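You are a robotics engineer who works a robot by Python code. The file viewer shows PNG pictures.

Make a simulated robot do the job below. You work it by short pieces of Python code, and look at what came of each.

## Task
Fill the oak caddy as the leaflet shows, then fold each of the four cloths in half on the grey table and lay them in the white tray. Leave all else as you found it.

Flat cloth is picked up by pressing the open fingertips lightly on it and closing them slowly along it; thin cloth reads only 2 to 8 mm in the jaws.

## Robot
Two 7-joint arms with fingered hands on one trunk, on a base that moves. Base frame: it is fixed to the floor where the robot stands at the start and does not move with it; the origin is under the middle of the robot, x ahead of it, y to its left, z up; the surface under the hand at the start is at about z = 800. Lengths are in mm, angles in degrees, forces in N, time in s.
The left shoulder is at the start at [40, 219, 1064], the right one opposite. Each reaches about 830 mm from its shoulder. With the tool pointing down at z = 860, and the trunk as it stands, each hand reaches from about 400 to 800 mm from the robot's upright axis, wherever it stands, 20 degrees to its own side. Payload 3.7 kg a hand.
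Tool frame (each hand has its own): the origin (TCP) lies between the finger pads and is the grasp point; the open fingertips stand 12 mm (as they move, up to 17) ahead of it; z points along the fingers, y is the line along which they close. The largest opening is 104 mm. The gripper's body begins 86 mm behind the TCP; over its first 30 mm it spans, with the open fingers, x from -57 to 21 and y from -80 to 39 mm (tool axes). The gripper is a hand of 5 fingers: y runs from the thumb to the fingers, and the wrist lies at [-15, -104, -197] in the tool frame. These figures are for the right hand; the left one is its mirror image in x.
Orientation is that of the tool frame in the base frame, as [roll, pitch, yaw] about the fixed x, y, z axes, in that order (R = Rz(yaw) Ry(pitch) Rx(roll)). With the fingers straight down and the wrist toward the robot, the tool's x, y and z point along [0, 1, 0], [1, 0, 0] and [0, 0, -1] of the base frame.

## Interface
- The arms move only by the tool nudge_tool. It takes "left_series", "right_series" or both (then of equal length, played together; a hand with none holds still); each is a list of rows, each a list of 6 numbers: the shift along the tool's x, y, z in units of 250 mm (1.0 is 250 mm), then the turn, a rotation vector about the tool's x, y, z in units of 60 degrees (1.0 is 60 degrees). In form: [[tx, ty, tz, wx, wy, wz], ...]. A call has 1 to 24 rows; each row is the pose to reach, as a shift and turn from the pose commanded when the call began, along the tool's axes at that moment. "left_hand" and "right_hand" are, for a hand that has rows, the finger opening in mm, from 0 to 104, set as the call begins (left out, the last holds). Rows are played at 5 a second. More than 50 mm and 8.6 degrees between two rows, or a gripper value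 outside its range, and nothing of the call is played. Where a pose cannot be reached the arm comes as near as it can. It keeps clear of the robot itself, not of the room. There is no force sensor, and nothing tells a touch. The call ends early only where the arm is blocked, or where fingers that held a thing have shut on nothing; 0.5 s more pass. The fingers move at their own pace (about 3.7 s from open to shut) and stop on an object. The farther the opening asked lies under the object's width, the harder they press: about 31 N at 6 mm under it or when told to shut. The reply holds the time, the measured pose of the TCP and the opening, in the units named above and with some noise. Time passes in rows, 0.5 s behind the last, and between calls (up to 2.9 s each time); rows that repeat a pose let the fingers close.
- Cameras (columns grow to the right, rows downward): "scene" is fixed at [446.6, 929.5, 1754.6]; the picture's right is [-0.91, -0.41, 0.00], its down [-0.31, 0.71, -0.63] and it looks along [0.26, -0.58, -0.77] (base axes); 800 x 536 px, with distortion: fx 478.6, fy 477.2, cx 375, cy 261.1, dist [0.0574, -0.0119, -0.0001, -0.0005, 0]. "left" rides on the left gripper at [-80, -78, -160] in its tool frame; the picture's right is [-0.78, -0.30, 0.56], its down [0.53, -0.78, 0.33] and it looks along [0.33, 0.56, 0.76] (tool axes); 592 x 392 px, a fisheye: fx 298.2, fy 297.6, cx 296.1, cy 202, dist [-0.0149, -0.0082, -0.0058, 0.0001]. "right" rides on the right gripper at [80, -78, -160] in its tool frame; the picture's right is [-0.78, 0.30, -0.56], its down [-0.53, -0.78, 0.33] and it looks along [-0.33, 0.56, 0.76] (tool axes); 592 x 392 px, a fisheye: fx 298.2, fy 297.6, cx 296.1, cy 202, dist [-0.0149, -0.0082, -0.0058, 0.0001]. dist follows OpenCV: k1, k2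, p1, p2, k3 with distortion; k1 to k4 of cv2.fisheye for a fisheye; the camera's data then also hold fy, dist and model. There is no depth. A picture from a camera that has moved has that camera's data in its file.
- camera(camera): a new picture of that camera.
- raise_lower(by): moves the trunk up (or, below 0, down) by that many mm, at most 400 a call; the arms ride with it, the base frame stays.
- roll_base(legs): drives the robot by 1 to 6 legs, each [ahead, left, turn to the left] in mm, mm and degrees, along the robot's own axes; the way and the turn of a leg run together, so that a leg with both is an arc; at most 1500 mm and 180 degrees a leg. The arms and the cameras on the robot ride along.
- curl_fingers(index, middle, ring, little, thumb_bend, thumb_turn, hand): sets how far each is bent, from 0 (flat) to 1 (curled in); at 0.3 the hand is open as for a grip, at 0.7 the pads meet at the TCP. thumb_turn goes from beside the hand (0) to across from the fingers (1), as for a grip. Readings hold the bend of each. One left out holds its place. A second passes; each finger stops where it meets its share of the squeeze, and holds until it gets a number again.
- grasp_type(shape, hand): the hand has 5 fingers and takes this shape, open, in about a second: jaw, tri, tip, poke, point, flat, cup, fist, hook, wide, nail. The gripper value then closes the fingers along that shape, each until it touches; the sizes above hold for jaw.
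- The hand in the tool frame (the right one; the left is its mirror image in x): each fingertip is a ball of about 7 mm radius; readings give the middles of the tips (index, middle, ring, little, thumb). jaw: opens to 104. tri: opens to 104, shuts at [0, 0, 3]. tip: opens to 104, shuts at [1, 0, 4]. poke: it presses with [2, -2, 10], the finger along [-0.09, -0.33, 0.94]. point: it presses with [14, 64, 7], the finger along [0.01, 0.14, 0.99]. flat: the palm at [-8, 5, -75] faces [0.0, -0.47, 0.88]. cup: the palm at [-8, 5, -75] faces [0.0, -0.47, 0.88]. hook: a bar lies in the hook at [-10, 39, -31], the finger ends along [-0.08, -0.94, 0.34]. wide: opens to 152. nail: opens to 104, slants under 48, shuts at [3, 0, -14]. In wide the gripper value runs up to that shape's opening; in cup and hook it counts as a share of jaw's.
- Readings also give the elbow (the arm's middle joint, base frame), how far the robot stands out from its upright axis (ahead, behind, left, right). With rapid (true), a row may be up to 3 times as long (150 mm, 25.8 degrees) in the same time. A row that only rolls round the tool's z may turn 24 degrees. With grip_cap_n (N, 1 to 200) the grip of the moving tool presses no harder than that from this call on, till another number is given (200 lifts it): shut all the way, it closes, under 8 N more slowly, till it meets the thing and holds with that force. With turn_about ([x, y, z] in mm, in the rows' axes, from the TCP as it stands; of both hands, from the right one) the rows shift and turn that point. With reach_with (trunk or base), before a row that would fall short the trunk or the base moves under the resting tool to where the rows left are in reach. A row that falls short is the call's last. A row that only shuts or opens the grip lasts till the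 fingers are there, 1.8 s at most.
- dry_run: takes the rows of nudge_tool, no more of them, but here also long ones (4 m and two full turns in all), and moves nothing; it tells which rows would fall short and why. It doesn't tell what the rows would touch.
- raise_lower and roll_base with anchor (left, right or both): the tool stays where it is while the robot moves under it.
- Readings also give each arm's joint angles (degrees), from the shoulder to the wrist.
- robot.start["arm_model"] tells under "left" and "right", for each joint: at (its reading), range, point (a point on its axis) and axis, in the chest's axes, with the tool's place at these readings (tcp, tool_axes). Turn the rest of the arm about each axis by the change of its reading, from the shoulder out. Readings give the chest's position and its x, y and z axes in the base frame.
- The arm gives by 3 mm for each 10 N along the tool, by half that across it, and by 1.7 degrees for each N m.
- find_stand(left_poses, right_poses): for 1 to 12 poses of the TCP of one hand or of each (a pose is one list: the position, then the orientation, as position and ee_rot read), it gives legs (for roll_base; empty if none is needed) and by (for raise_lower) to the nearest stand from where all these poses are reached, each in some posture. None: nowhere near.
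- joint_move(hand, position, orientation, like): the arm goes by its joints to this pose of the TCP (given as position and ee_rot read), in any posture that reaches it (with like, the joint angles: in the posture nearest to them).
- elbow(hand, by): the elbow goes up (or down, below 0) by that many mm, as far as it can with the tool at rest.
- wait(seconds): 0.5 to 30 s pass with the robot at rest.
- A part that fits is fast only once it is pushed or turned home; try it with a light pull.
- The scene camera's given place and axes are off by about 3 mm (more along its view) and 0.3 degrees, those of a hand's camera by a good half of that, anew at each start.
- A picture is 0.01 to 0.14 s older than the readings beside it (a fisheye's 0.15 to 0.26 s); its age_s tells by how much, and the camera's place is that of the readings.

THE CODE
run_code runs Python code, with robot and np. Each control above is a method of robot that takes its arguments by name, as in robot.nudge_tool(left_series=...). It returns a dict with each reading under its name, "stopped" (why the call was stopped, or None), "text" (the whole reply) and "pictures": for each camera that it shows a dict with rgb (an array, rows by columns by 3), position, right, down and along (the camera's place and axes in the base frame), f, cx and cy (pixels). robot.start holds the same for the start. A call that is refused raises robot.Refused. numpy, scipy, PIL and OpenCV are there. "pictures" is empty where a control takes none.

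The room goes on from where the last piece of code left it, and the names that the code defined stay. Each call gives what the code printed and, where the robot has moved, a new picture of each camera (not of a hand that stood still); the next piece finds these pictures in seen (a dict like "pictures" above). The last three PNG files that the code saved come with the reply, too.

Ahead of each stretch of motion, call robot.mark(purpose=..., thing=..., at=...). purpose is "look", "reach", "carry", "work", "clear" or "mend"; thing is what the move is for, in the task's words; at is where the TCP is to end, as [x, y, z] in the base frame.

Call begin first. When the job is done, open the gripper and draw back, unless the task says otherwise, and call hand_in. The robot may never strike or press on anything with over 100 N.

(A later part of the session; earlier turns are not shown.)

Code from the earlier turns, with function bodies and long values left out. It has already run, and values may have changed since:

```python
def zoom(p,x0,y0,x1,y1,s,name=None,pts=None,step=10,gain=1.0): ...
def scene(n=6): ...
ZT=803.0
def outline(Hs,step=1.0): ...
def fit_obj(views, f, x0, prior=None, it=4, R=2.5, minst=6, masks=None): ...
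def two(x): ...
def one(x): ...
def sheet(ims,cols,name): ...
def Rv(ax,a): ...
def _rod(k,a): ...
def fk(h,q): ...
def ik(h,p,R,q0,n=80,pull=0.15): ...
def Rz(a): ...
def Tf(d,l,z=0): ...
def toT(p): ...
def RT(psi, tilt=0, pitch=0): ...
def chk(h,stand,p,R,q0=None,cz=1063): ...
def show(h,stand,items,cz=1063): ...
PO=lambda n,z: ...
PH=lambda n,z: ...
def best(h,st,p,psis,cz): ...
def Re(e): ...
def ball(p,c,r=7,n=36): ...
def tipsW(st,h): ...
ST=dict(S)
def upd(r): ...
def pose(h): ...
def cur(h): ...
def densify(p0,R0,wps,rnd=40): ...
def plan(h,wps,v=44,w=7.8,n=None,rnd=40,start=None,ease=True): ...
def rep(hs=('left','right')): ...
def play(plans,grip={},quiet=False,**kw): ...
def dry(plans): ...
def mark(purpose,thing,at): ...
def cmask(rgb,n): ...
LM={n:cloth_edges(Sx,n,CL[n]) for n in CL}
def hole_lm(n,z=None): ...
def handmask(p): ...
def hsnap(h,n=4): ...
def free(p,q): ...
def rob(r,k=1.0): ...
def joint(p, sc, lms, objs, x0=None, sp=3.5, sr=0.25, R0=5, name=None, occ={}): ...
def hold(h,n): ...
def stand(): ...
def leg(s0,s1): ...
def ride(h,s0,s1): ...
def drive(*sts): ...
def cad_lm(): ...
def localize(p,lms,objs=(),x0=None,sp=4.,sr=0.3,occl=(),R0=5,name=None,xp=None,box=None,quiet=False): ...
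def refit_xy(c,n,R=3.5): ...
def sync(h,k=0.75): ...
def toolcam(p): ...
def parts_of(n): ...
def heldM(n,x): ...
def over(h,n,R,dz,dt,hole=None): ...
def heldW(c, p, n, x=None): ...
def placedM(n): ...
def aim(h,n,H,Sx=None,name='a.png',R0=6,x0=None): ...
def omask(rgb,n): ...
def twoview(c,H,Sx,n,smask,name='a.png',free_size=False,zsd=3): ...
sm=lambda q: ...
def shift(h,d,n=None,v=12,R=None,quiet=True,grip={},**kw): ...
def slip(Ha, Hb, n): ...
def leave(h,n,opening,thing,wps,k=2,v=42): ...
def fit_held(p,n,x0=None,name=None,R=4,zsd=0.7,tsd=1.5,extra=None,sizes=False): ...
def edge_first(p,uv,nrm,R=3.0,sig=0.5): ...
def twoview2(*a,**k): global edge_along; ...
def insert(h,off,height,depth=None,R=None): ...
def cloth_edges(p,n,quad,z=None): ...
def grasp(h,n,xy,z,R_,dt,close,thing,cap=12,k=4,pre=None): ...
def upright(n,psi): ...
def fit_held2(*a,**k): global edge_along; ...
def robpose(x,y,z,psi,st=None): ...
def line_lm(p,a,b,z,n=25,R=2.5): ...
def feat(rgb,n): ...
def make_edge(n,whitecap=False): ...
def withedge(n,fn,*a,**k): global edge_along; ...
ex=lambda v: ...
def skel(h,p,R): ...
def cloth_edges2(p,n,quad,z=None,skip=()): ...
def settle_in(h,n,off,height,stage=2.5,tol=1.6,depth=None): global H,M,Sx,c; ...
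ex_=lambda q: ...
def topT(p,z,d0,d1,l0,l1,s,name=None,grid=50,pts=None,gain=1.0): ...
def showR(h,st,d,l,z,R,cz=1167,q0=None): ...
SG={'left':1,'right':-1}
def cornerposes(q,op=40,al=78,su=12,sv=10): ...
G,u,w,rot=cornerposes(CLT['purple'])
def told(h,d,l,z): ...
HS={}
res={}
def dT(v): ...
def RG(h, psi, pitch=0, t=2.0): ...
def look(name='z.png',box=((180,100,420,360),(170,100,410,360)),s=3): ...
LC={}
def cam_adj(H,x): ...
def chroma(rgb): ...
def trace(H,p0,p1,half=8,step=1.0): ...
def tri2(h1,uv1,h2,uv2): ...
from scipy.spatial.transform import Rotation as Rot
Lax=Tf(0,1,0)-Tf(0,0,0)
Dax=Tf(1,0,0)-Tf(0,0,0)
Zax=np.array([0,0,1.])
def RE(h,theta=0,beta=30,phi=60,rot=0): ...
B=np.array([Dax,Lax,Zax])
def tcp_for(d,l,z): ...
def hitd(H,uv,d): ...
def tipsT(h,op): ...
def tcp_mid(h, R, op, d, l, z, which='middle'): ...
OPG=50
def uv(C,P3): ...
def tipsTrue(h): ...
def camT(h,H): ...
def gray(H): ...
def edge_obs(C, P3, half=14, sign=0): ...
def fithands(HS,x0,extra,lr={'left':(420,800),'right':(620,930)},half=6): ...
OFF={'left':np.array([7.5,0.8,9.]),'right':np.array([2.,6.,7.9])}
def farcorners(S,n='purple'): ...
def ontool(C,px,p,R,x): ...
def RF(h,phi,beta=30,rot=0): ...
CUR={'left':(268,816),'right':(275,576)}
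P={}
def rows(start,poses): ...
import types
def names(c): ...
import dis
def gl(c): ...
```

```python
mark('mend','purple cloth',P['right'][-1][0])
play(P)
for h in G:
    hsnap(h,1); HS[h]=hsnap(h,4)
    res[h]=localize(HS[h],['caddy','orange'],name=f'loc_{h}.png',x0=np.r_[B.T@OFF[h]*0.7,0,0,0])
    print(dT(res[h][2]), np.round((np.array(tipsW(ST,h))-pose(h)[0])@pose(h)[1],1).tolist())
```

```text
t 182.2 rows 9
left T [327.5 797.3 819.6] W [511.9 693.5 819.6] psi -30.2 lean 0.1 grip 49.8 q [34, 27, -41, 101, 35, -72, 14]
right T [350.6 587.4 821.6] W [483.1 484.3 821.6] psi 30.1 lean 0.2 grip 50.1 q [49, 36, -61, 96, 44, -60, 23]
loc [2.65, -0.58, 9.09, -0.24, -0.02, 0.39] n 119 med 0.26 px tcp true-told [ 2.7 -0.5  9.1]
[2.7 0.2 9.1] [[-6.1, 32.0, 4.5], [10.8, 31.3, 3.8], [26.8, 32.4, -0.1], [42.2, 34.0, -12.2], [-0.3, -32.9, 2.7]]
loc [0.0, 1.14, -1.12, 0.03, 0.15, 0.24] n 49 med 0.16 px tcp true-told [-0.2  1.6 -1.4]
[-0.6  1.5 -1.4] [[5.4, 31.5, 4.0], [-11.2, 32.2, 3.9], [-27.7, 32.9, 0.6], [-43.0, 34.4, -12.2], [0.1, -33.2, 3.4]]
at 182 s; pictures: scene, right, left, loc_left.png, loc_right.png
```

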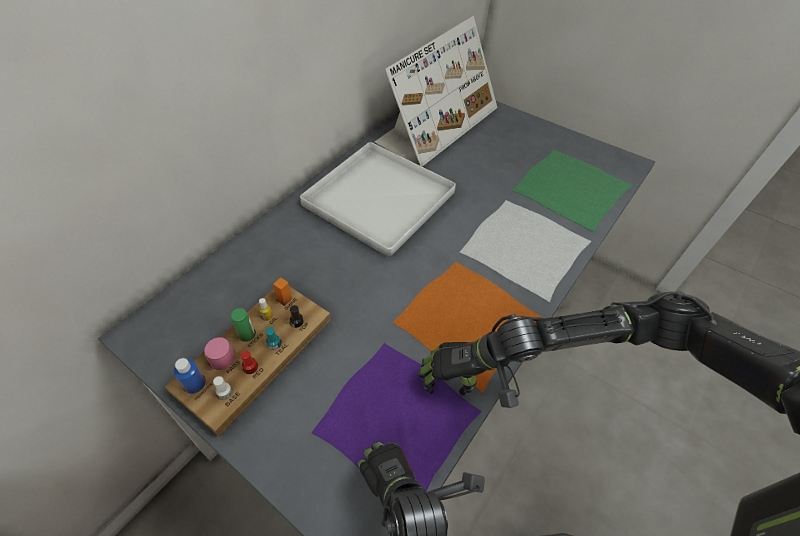

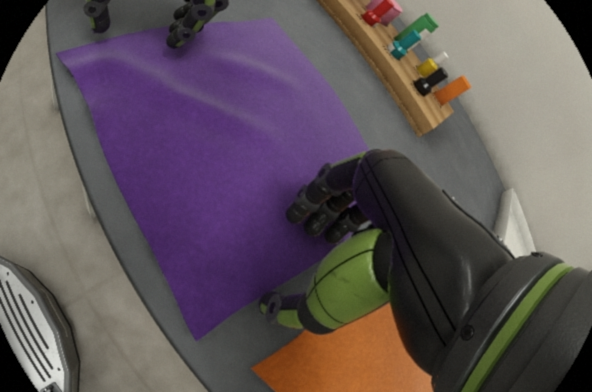

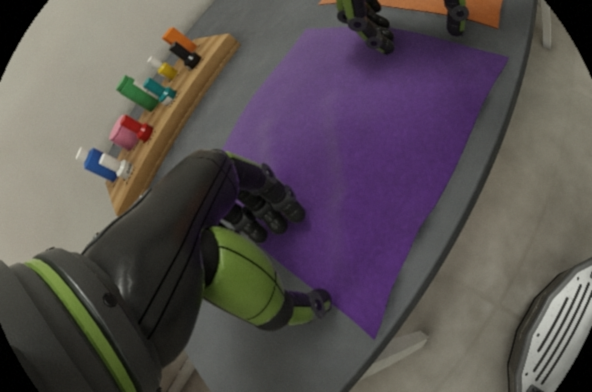

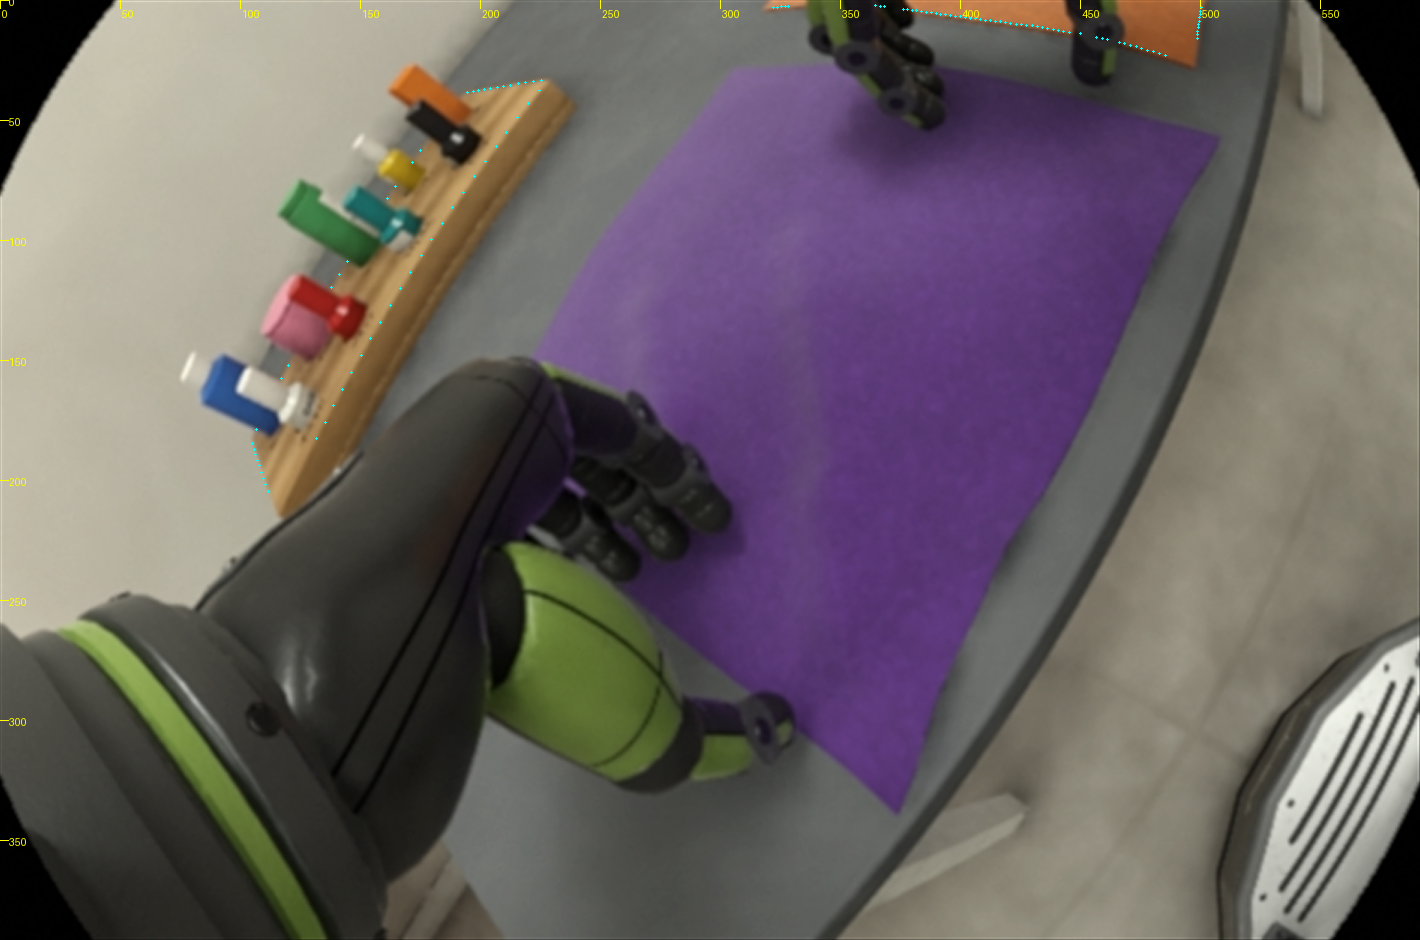

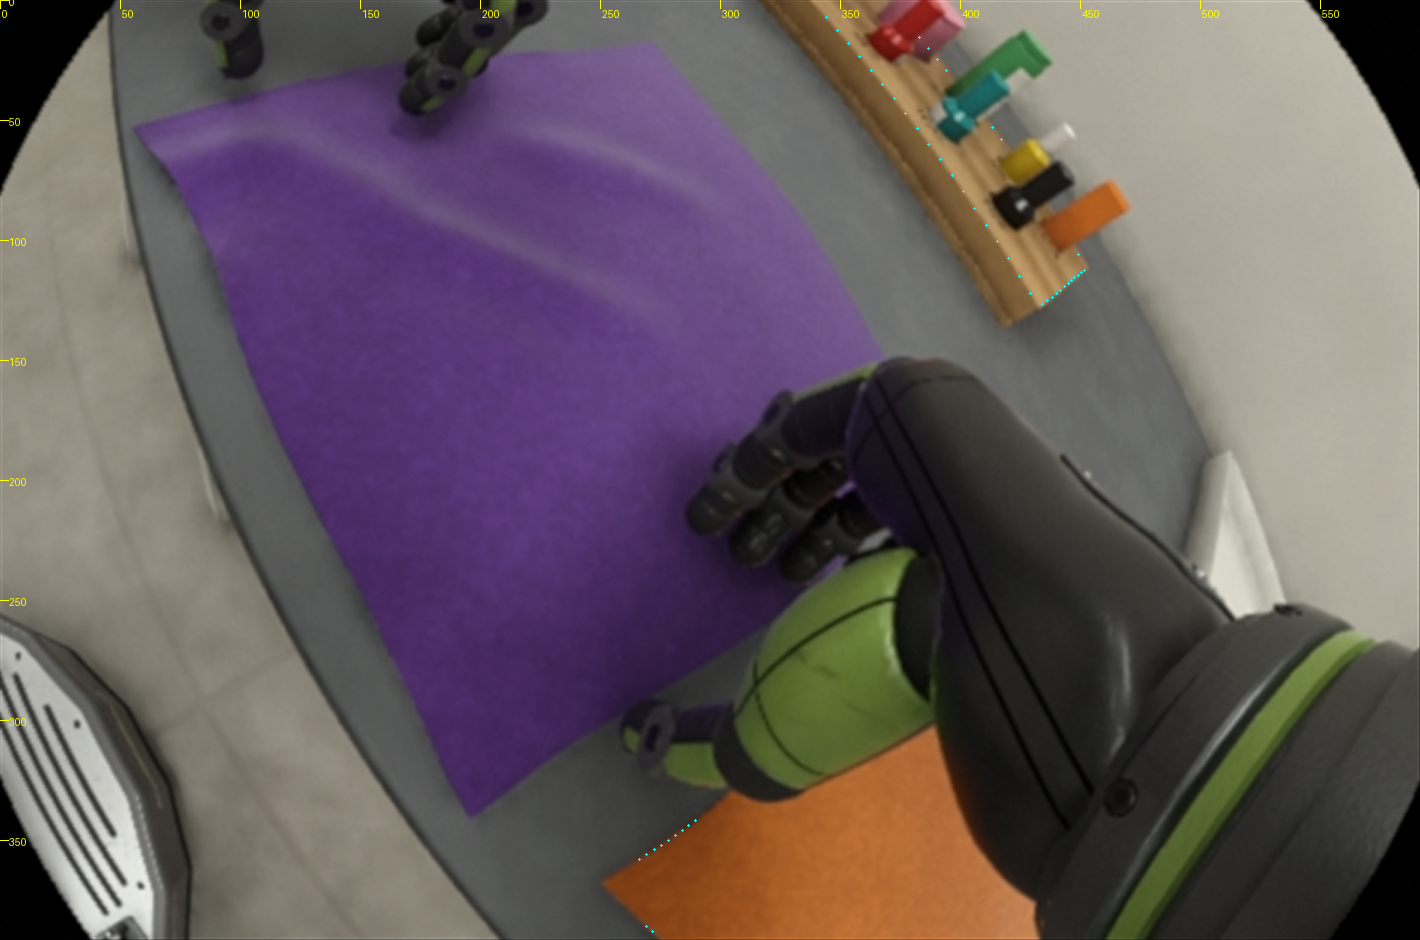

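```python
OFF0={'left':np.array([2.7,0.2,9.1]),'right':np.array([-0.6,1.5,-1.4])}
OFF60={'left':np.array([7.5,0.8,9.]),'right':np.array([2.,6.,7.9])}
OFF=dict(OFF0)
Z0={'left':803.9,'right':813.5}
P={}
for h in G:
    p,R=cur(h); p=p-Lax*SG[h]*5+Dax*3; q=p.copy(); q[2]=Z0[h]
    P[h]=[(q+Zax*4,R),(q+Zax*0.5,R)]+[(q-Dax*s,R) for s in (0,6,16,27,38,45)]
mark('mend','purple cloth',P['right'][-1][0])
play(P)
for h in G:
    print(h,'lag',np.round(B@(pose(h)[0]-cur(h)[0]),1),np.round([toT(t) for t in tipsTrue(h)],1).tolist())
S=scene(6); topT(S,ZT,180,550,520,880,2.5,'top.png',gain=1.8)
```

```text
! left off by [ 3.8 -1.3  3.5] 0.5 deg
t 184.3 rows 8
left T [289.3 792.3 807.4] W [473.6 698.  807.4] psi -30.2 lean 0.4 grip 48.3 q [28, 29, -42, 108, 31, -72, 17]
right T [309.8 591.5 813.8] W [444.6 498.2 813.8] psi 30.0 lean 0.4 grip 51.3 q [46, 39, -62, 105, 39, -61, 30]
left lag [ 4.  -0.3  3.5] [[316.6, 771.2, 812.2], [324.5, 786.1, 812.9], [333.5, 799.4, 816.9], [342.5, 811.9, 829.0], [266.2, 808.5, 814.0]]
right lag [ 2.  -1.   0.3] [[333.8, 613.4, 808.6], [343.0, 600.6, 808.6], [351.6, 585.5, 812.0], [360.5, 572.9, 824.8], [280.5, 576.5, 808.8]]
at 184 s; pictures: scene, right, left, top.png
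```

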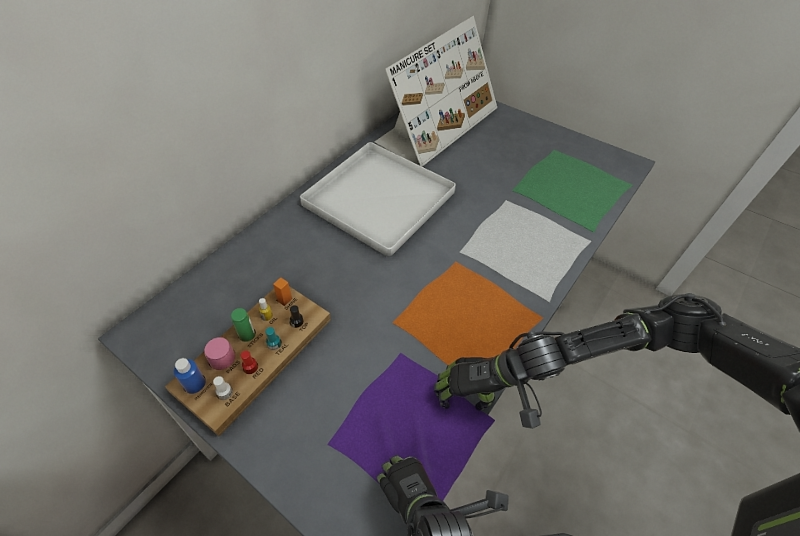

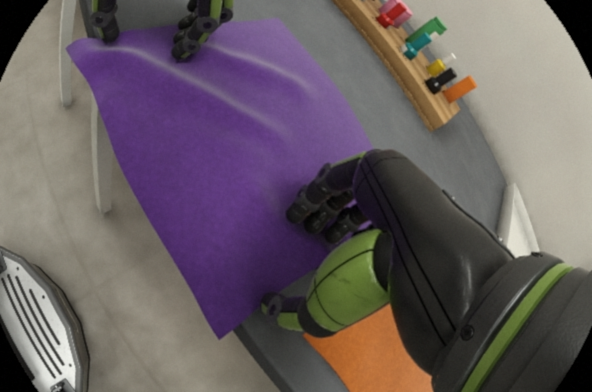

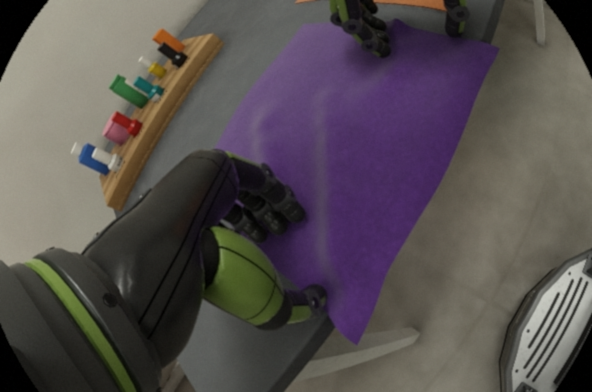

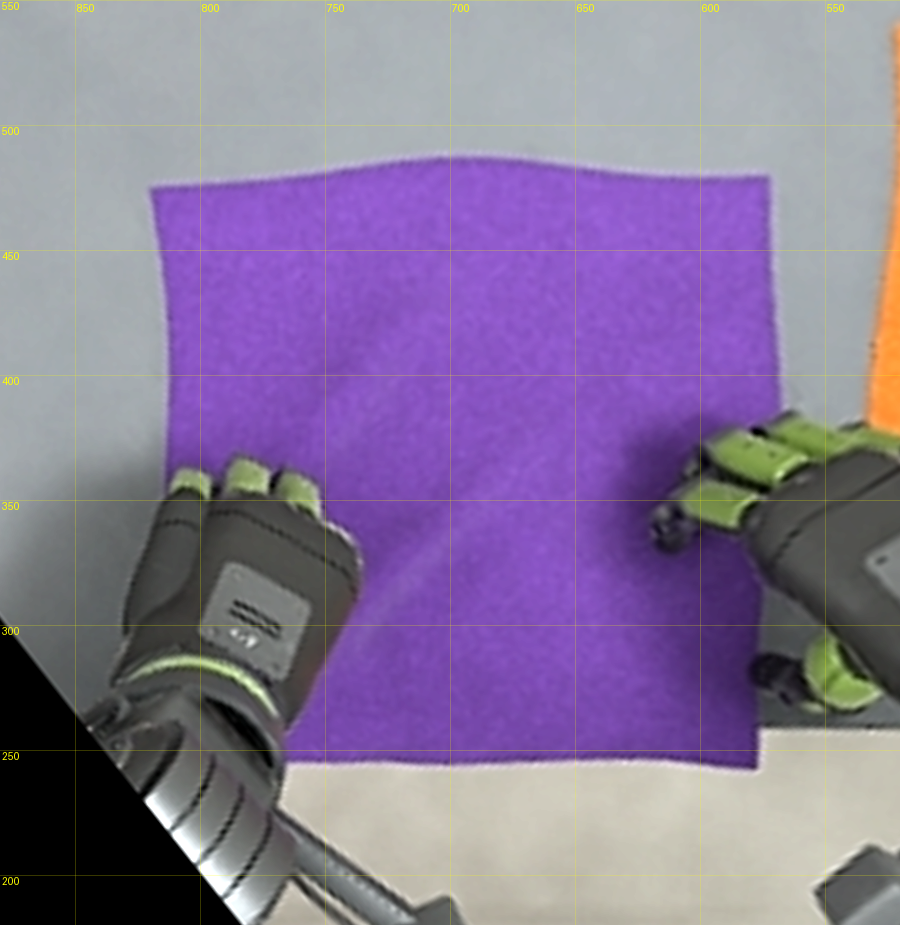

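```python
OFF0['left']=np.array([2.7,0.2,6.5]); OFF=dict(OFF0)
for h in G:
    hsnap(h,1); HS[h]=hsnap(h,4); LC[h]=camT(h,HS[h])
print(tri2('left',(358,344),'right',(67,49)), tri2('left',(499,48),'right',(219,339)))
sheet([topT(LC['left'],804,200,400,700,850,4,None,grid=25,gain=2),topT(LC['right'],804,200,400,540,690,4,None,grid=25,gain=2)],2,'top.png')
```

```text
(array([235.6, 820.8, 790.9]), np.float64(1.6)) (array([242. , 575.1, 795.2]), np.float64(1.7))
at 184 s; pictures: top.png
```

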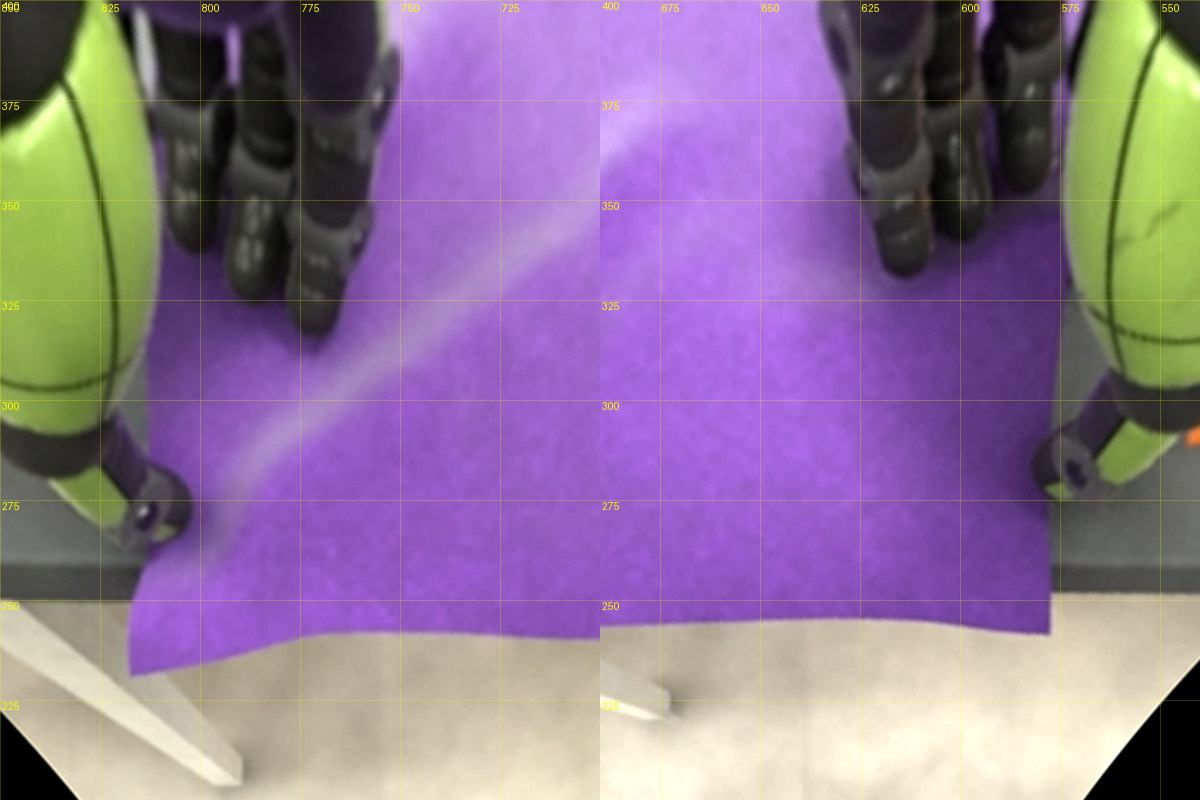

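```python
def offphi(h,phi):
    f=np.clip(phi/60,0,1); return OFF0[h]*(1-f)+OFF60[h]*f
def midpose(h,phi,op,d,l,z,rot=0,beta=30):
    R=RF(h,phi,beta,rot); o=offphi(h,phi)
    return (Tf(d-o[0],l-o[1],z-o[2])-R@tipsT(h,op)['middle'],R)
SWING=((300,824,4),(270,827,12),(255,826,20),(251,824,28),(251,821,36),(253,818,44),(256,815,52),(263,813.5,58),(273,813.5,60))
SIDE={'left':819,'right':576}
P={}
for h in G:
    p,R=cur(h); l0=toT(p+B.T@OFF0[h]+R@tipsT(h,30)['middle'])[1]; l1=SIDE[h]-SG[h]*12
    P[h]=[(pose(h)[0]+Zax*8-Dax*2,R)]+[midpose(h,phi,30,d,l0+(l1-l0)*min(1,(i+1)/4),z) for i,(d,z,phi) in enumerate(SWING)]
dry(P)
mark('reach','purple cloth',P['right'][-1][0])
play(P,{'left':30,'right':30})
OFF=dict(OFF60)
for h in G:
    print(h,'lag',np.round(B@(pose(h)[0]-cur(h)[0]),1),np.round([toT(t) for t in tipsTrue(h)],1).tolist())
look(box=((220,160,420,360),(170,160,370,360)),s=3.5)
sheet([zoom(HS['right'],20,40,200,200,4,gain=1.6),zoom(HS['left'],400,30,580,190,4,gain=1.6)],2,'z2.png')
```

```text
every row is in reach
left fingertips at the last pose, as now bent (base frame): [[446.0, 701.0, 813.0], [457.0, 713.0, 813.0], [466.0, 727.0, 815.0], [470.0, 744.0, 823.0], [428.0, 728.0, 760.0]]
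right fingertips at the last pose, as now bent (base frame): [[405.0, 516.0, 814.0], [410.0, 500.0, 815.0], [412.0, 482.0, 817.0], [407.0, 465.0, 825.0], [375.0, 501.0, 758.0]]
  ! left off by [-18.3   4.5  27. ] 40.4 deg
  ! right off by [-19.1   4.7  31.6] 40.4 deg
STOPPED stopped in row 5 (right hand): the held thing left the tool; the commanded pose is now the measured one
clock: 185.7
left_position: [417.7, 723.7, 814.3]
left_ee_rot: [160.4, 0.2, 45.8]
left_grip_width: 27.9
left_shape: jaw
left_bend: [0.59, 0.58, 0.59, 0.58, 0.59, 1.0]
left_fingertips: [[-5.4, 21.7, 4.2], [10.6, 21.8, 3.8], [27.8, 22.2, 0.1], [42.3, 24.7, -12.8], [-0.9, -22.7, 2.7]]
left_joint angles: [5.0, 39.9, -35.9, 125.5, 14.4, -48.1, 25.1]
left_elbow: [166.2, 1102.9, 924.0]
right_position: [368.8, 509.8, 820.0]
right_ee_rot: [160.4, -0.1, 105.8]
right_grip_width: 30.0
right_shape: jaw
right_bend: [0.59, 0.59, 0.59, 0.59, 0.59, 1.0]
right_fingertips: [[6.6, 22.0, 4.5], [-10.9, 22.2, 3.9], [-27.6, 22.3, 0.0], [-43.2, 24.1, -12.4], [0.5, -23.5, 2.7]]
right_joint angles: [21.9, 51.8, -56.5, 125.8, 7.3, -45.0, 47.8]
right_elbow: [3.9, 245.1, 983.0]
left joints allow a turn about the tool's z of: [280.0, -70.0]
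right joints allow a turn about the tool's z of: [110.0, -40.0]
trunk travel left (down, up): [-410.0, 62.0]
robot x, y, heading: [-3.4, 721.0, -14.1]
stands out: [470.0, 340.0, 490.0, 530.0]
chest position: [-7.7, 719.7, 1172.2]
chest axes: [[0.9704, -0.2417, -0.0014], [0.2417, 0.9704, 0.0002], [0.0013, -0.0005, 1.0]]
stopped in row 5 (right hand): the held thing left the tool; the commanded pose is now the measured one
left T [228.8 803.7 814.3] W [417.7 723.7 814.3] psi -30.0 lean 19.6 grip 27.9 q [5, 40, -36, 126, 14, -48, 25]
right T [233.5 584.3 820. ] W [368.8 509.8 820. ] psi 29.9 lean 19.6 grip 30.0 q [22, 52, -56, 126, 7, -45, 48]
Traceback (most recent call last):
  File "code118", line 14, in <module>
    play(P,{'left':30,'right':30})
    ~~~~^^^^^^^^^^^^^^^^^^^^^^^^^^
  File "code16", line 62, in play
    print('STOPPED',r['stopped']); print(r['text']); CMD.clear(); rep(plans); raise RuntimeError('stopped')
                                                                              ^^^^^^^^^^^^^^^^^^^^^^^^^^^^^
RuntimeError: stopped
at 186 s; pictures: scene, right, left
```

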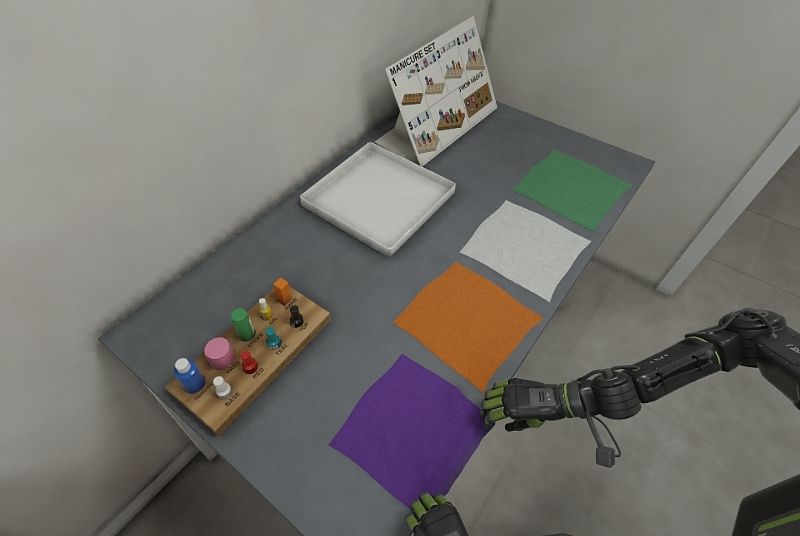

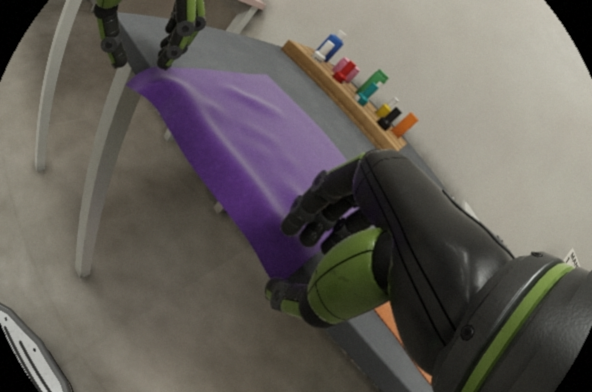

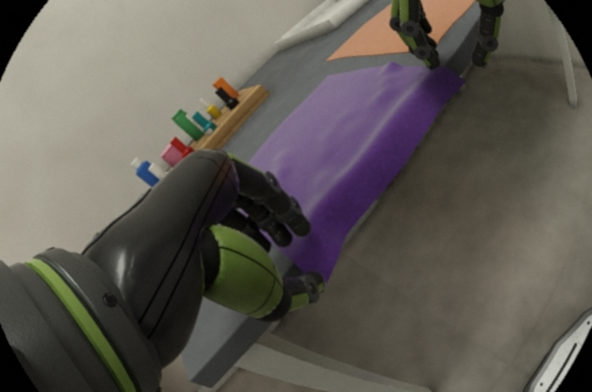

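```python
OFF={h:offphi(h,20) for h in G}
for h in G:
    hsnap(h,1); HS[h]=hsnap(h,6); LC[h]=camT(h,HS[h])
a=zoom(HS['left'],270,210,370,310,7,gain=2); b=zoom(HS['right'],100,40,200,140,7,gain=2)
c=zoom(HS['left'],400,30,500,130,7,gain=2); e=zoom(HS['right'],240,210,340,310,7,gain=2)
sheet([a,b,c,e],2,'z.png')
S=scene(6); topT(S,ZT,180,550,520,880,2.5,'top.png',gain=1.8)
```

```text
at 186 s; pictures: z.png, top.png
```

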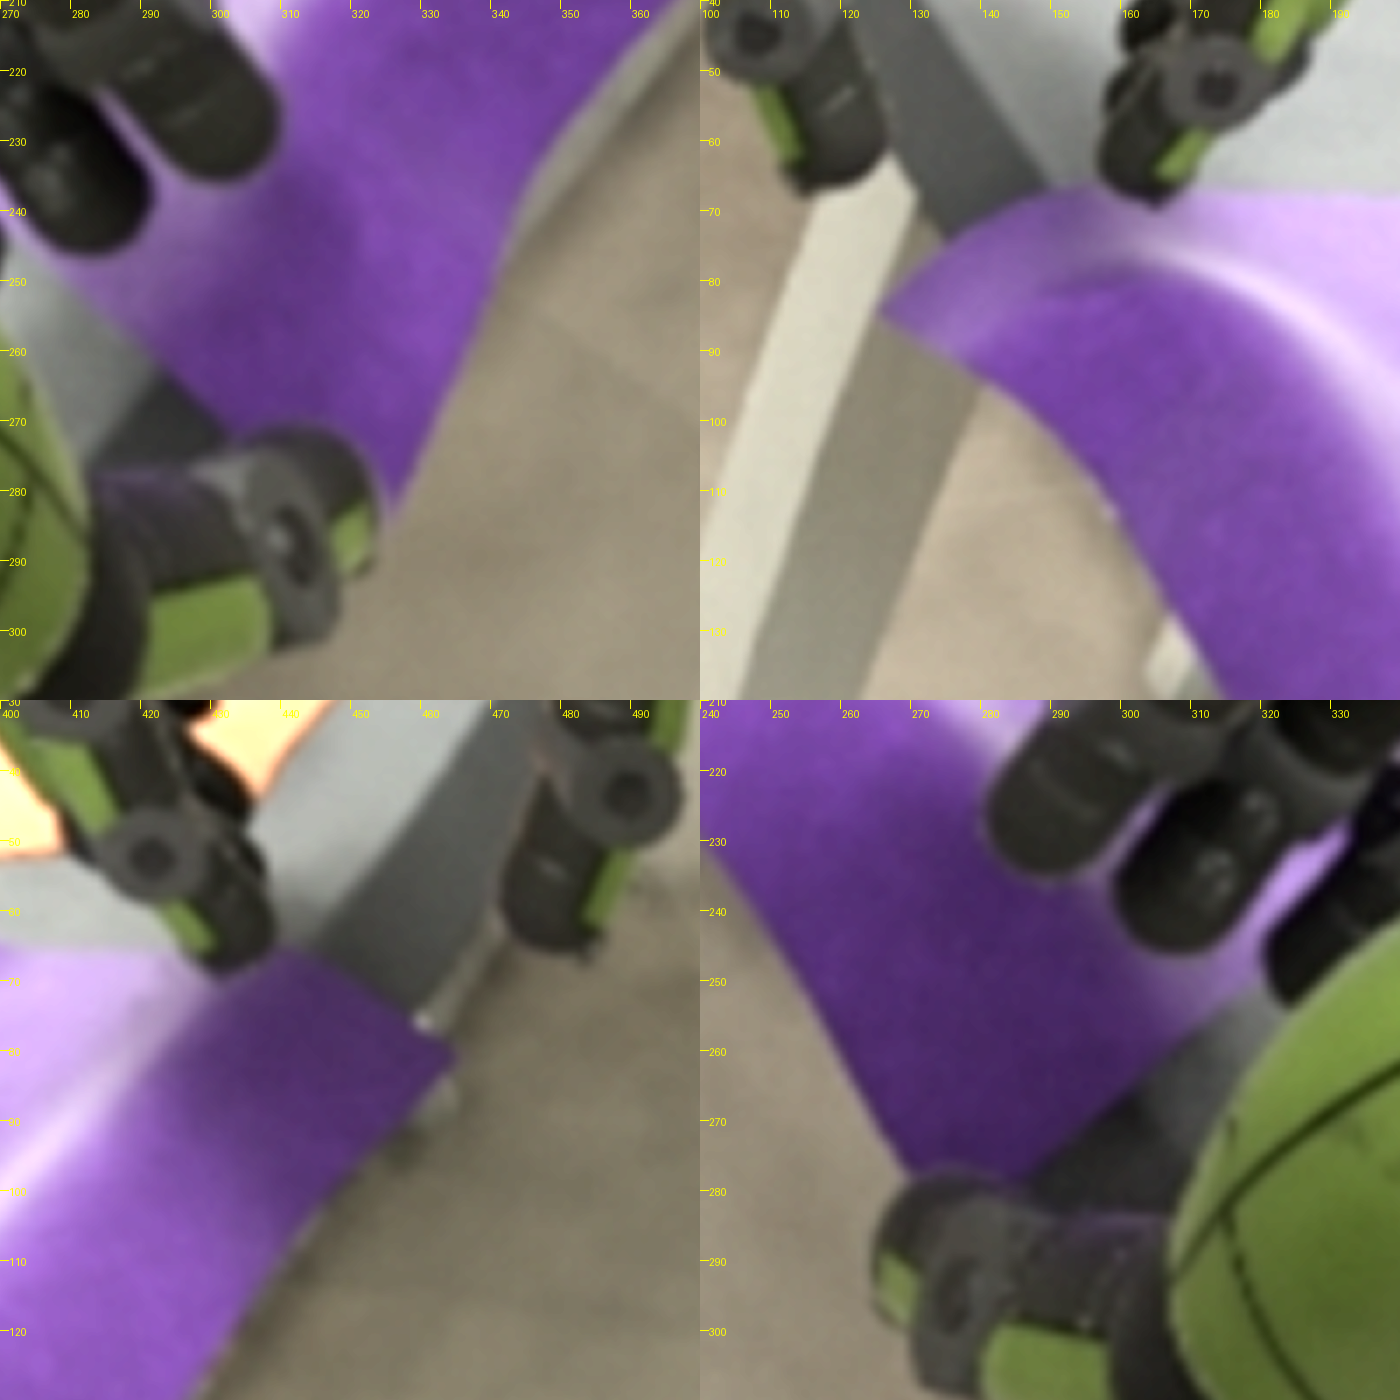

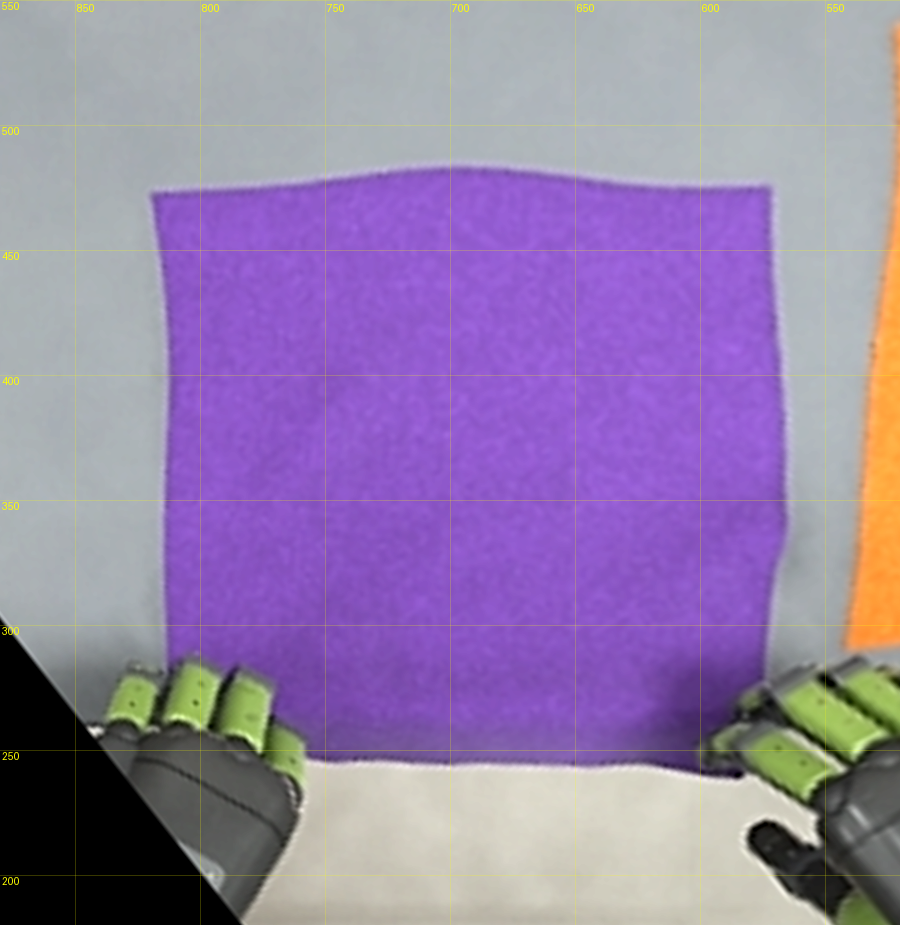

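```python
print(tri2('left',(325.5,286),'right',(125.5,84)), tri2('left',(465.5,80),'right',(275,285)))
# points of the near edge further in: closest approach to the other camera's edge line
def edge3(hA,pxs,hB,line):
    out=[]
    for px in pxs:
        best=min((tri2(*(('left',px,'right',q) if hA=='left' else ('left',q,'right',px))) for q in line),key=lambda r:r[1]); out.append(best)
    return out
def poly(pp,n=30): return [tuple(np.array(a)+(np.array(b)-np.array(a))*t) for a,b in zip(pp[:-1],pp[1:]) for t in np.linspace(0,1,n)]
print(edge3('left',[(332,268),(338,255),(344,241)],'right',poly([(125.5,84),(140,94),(152,105),(163,120),(175,139)])))
print(edge3('right',[(266,272),(258,257),(248,241)],'left',poly([(465.5,80),(452,96),(440,110),(427,130)])))
```

```text
(array([239.3, 811. , 781.2]), np.float64(0.7)) (array([240.5, 576.2, 785.5]), np.float64(1.5))
[(array([239.9, 797.3, 786.2]), np.float64(0.0)), (array([240.4, 787. , 789.4]), np.float64(0.0)), (array([244.6, 775.7, 789.4]), np.float64(0.0))]
[(array([263.8, 587.4, 765.6]), np.float64(0.0)), (array([268.7, 601.7, 764. ]), np.float64(0.4)), (array([256.4, 616.3, 777.4]), np.float64(1.2))]
at 186 s; pictures: none, as the robot has not moved
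```

```python
SW2=((256,826,26),(256,823,34),(257,820,42),(260,817,50),(266,815,57),(274,814.5,60),(281,814.5,60))
SIDE={'left':813,'right':576}
P={}
for h in G:
    l0=toT(tipsTrue(h)[1])[1]; l1=SIDE[h]-SG[h]*15
    P[h]=[midpose(h,phi,45,d,l0+(l1-l0)*min(1,(i+1)/3),z) for i,(d,z,phi) in enumerate(SW2)]
mark('reach','purple cloth',P['right'][-1][0])
play(P,{'left':45,'right':45})
OFF=dict(OFF60)
for h in G:
    print(h,'lag',np.round(B@(pose(h)[0]-cur(h)[0]),1),np.round([toT(t) for t in tipsTrue(h)],1).tolist())
look(box=((220,160,420,360),(170,160,370,360)),s=3.5)
sheet([zoom(HS['right'],20,40,200,200,4,gain=1.6),zoom(HS['left'],400,30,580,190,4,gain=1.6)],2,'z2.png')
```

```text
t 187.5 rows 7
left T [251.4 796.6 782.7] W [437.9 711.4 782.7] psi -29.9 lean 60.1 grip 44.1 q [-14, 20, -20, 97, -8, 22, 22]
right T [257.1 585.7 783.2] W [392.  505.4 783.2] psi 29.9 lean 60.2 grip 43.2 q [-16, 9, -6, 96, -46, 29, 53]
left lag [-1.1 -0.   0.9] [[272.3, 782.9, 815.5], [280.4, 798.3, 816.5], [285.4, 813.5, 817.7], [285.3, 832.2, 825.8], [248.0, 802.9, 764.3]]
right lag [-0.9  0.1  0.3] [[271.2, 605.3, 814.1], [280.7, 591.5, 815.2], [286.4, 575.3, 818.0], [285.4, 556.8, 824.6], [248.6, 585.2, 763.6]]
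at 188 s; pictures: scene, right, left, z.png, z2.png
```

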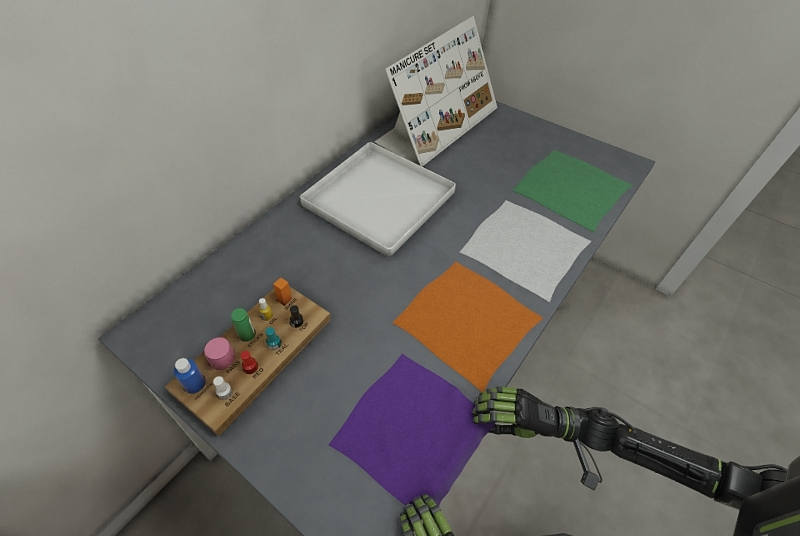

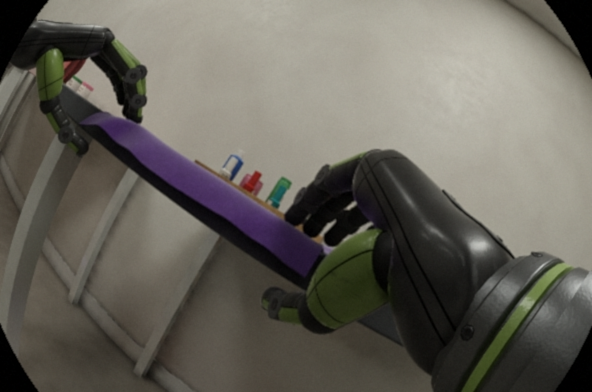

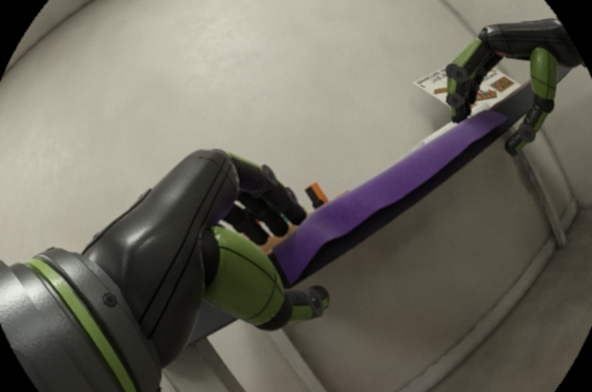

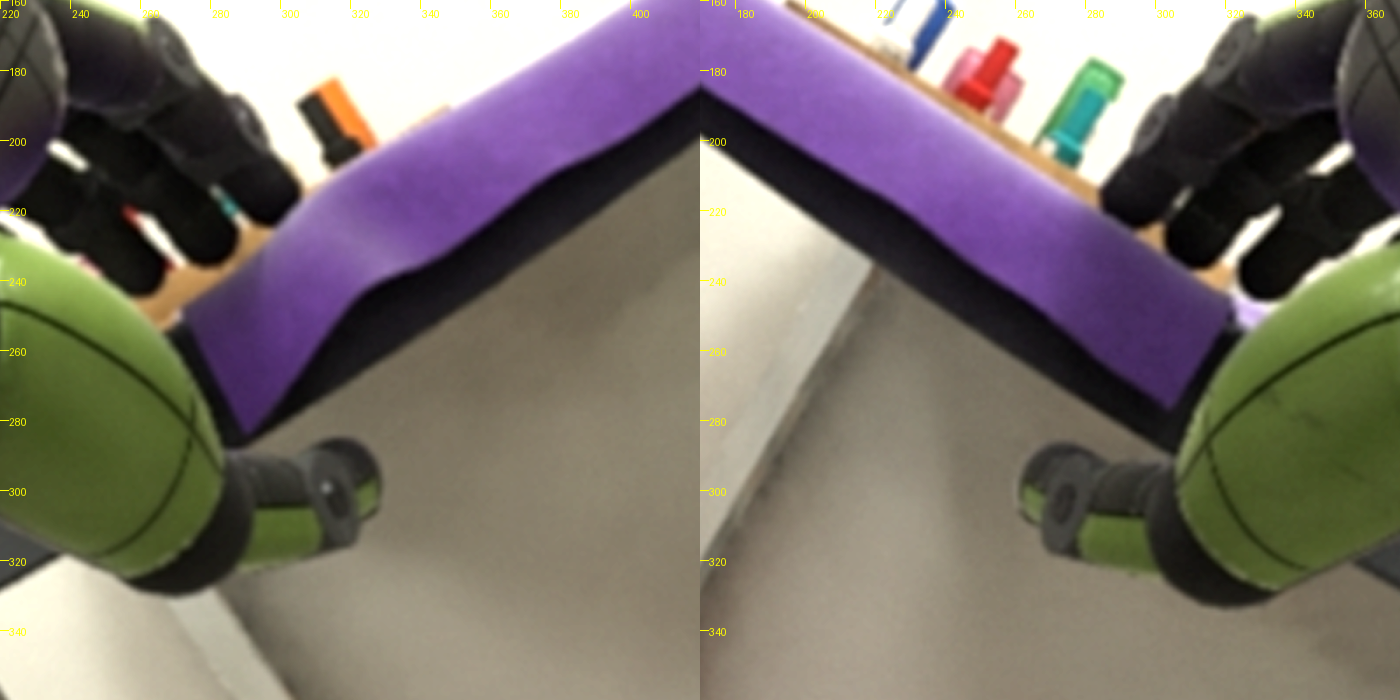

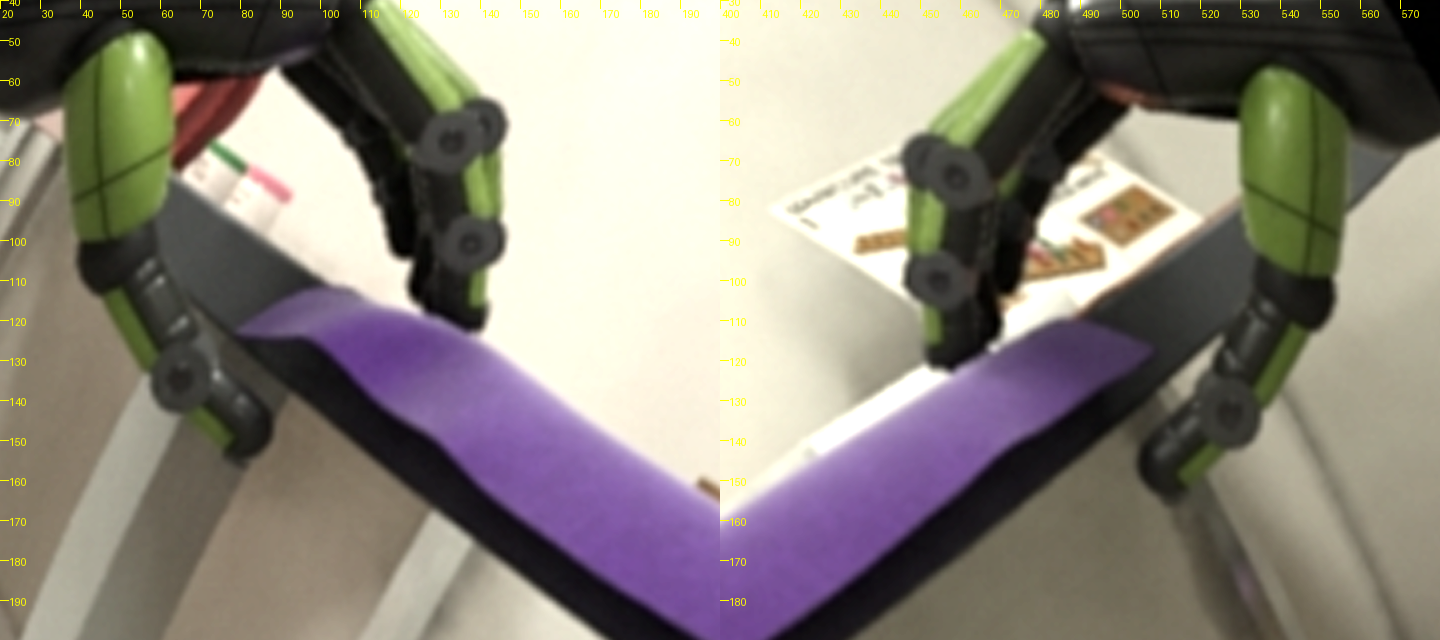

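```python
for h in G: LC[h]=camT(h,HS[h])
print(tri2('left',(290.5,283.5),'right',(78.5,123)), tri2('left',(508,127),'right',(304.5,277)))
def closerows(h,op0,l,d0=282.5,d1=262,z=815.5,rot=0):
    n=int(np.ceil(op0/5.6)); out=[]
    for i in range(n):
        op=max(0,op0-5.6*(i+1)); f=1-op/op0
        out.append(midpose(h,60,op,d0+(d1-d0)*f,l,z+1.5*f,rot))
    return out
P={h:closerows(h,44,SIDE[h]-SG[h]*15) for h in G}
for h in G: P[h]+=[P[h][-1]]
mark('work','purple cloth',P['right'][-1][0])
play(P,{'left':0,'right':0})
for h in G:
    print(h,'lag',np.round(B@(pose(h)[0]-cur(h)[0]),1),np.round([toT(t) for t in tipsTrue(h)],1).tolist())
look(box=((220,160,420,360),(170,160,370,360)),s=3.5)
sheet([zoom(HS['right'],20,40,200,200,4,gain=1.6),zoom(HS['left'],400,30,580,190,4,gain=1.6)],2,'z2.png')
```

```text
(array([239.1, 813.5, 781.8]), np.float64(1.4)) (array([246.6, 575.6, 783.1]), np.float64(3.2))
t 190.5 rows 9
left T [241.8 791.  804.5] W [427.2 708.3 804.5] psi -30.0 lean 60.0 grip 0.0 q [-16, 21, -20, 103, -8, 18, 22]
right T [246.9 591.6 806. ] W [383.6 513.6 806. ] psi 30.1 lean 60.2 grip 0.0 q [-18, 11, -8, 102, -47, 25, 55]
left lag [-1.4  0.   0.7] [[250.3, 783.8, 812.8], [259.0, 799.1, 811.6], [262.5, 815.7, 813.2], [261.9, 834.4, 821.2], [248.4, 792.6, 807.2]]
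right lag [-1.8  0.4  1.1] [[250.5, 606.8, 815.3], [258.9, 591.1, 813.1], [262.8, 573.4, 813.9], [261.4, 556.5, 821.0], [249.4, 597.6, 808.7]]
at 191 s; pictures: scene, right, left, z.png, z2.png
```

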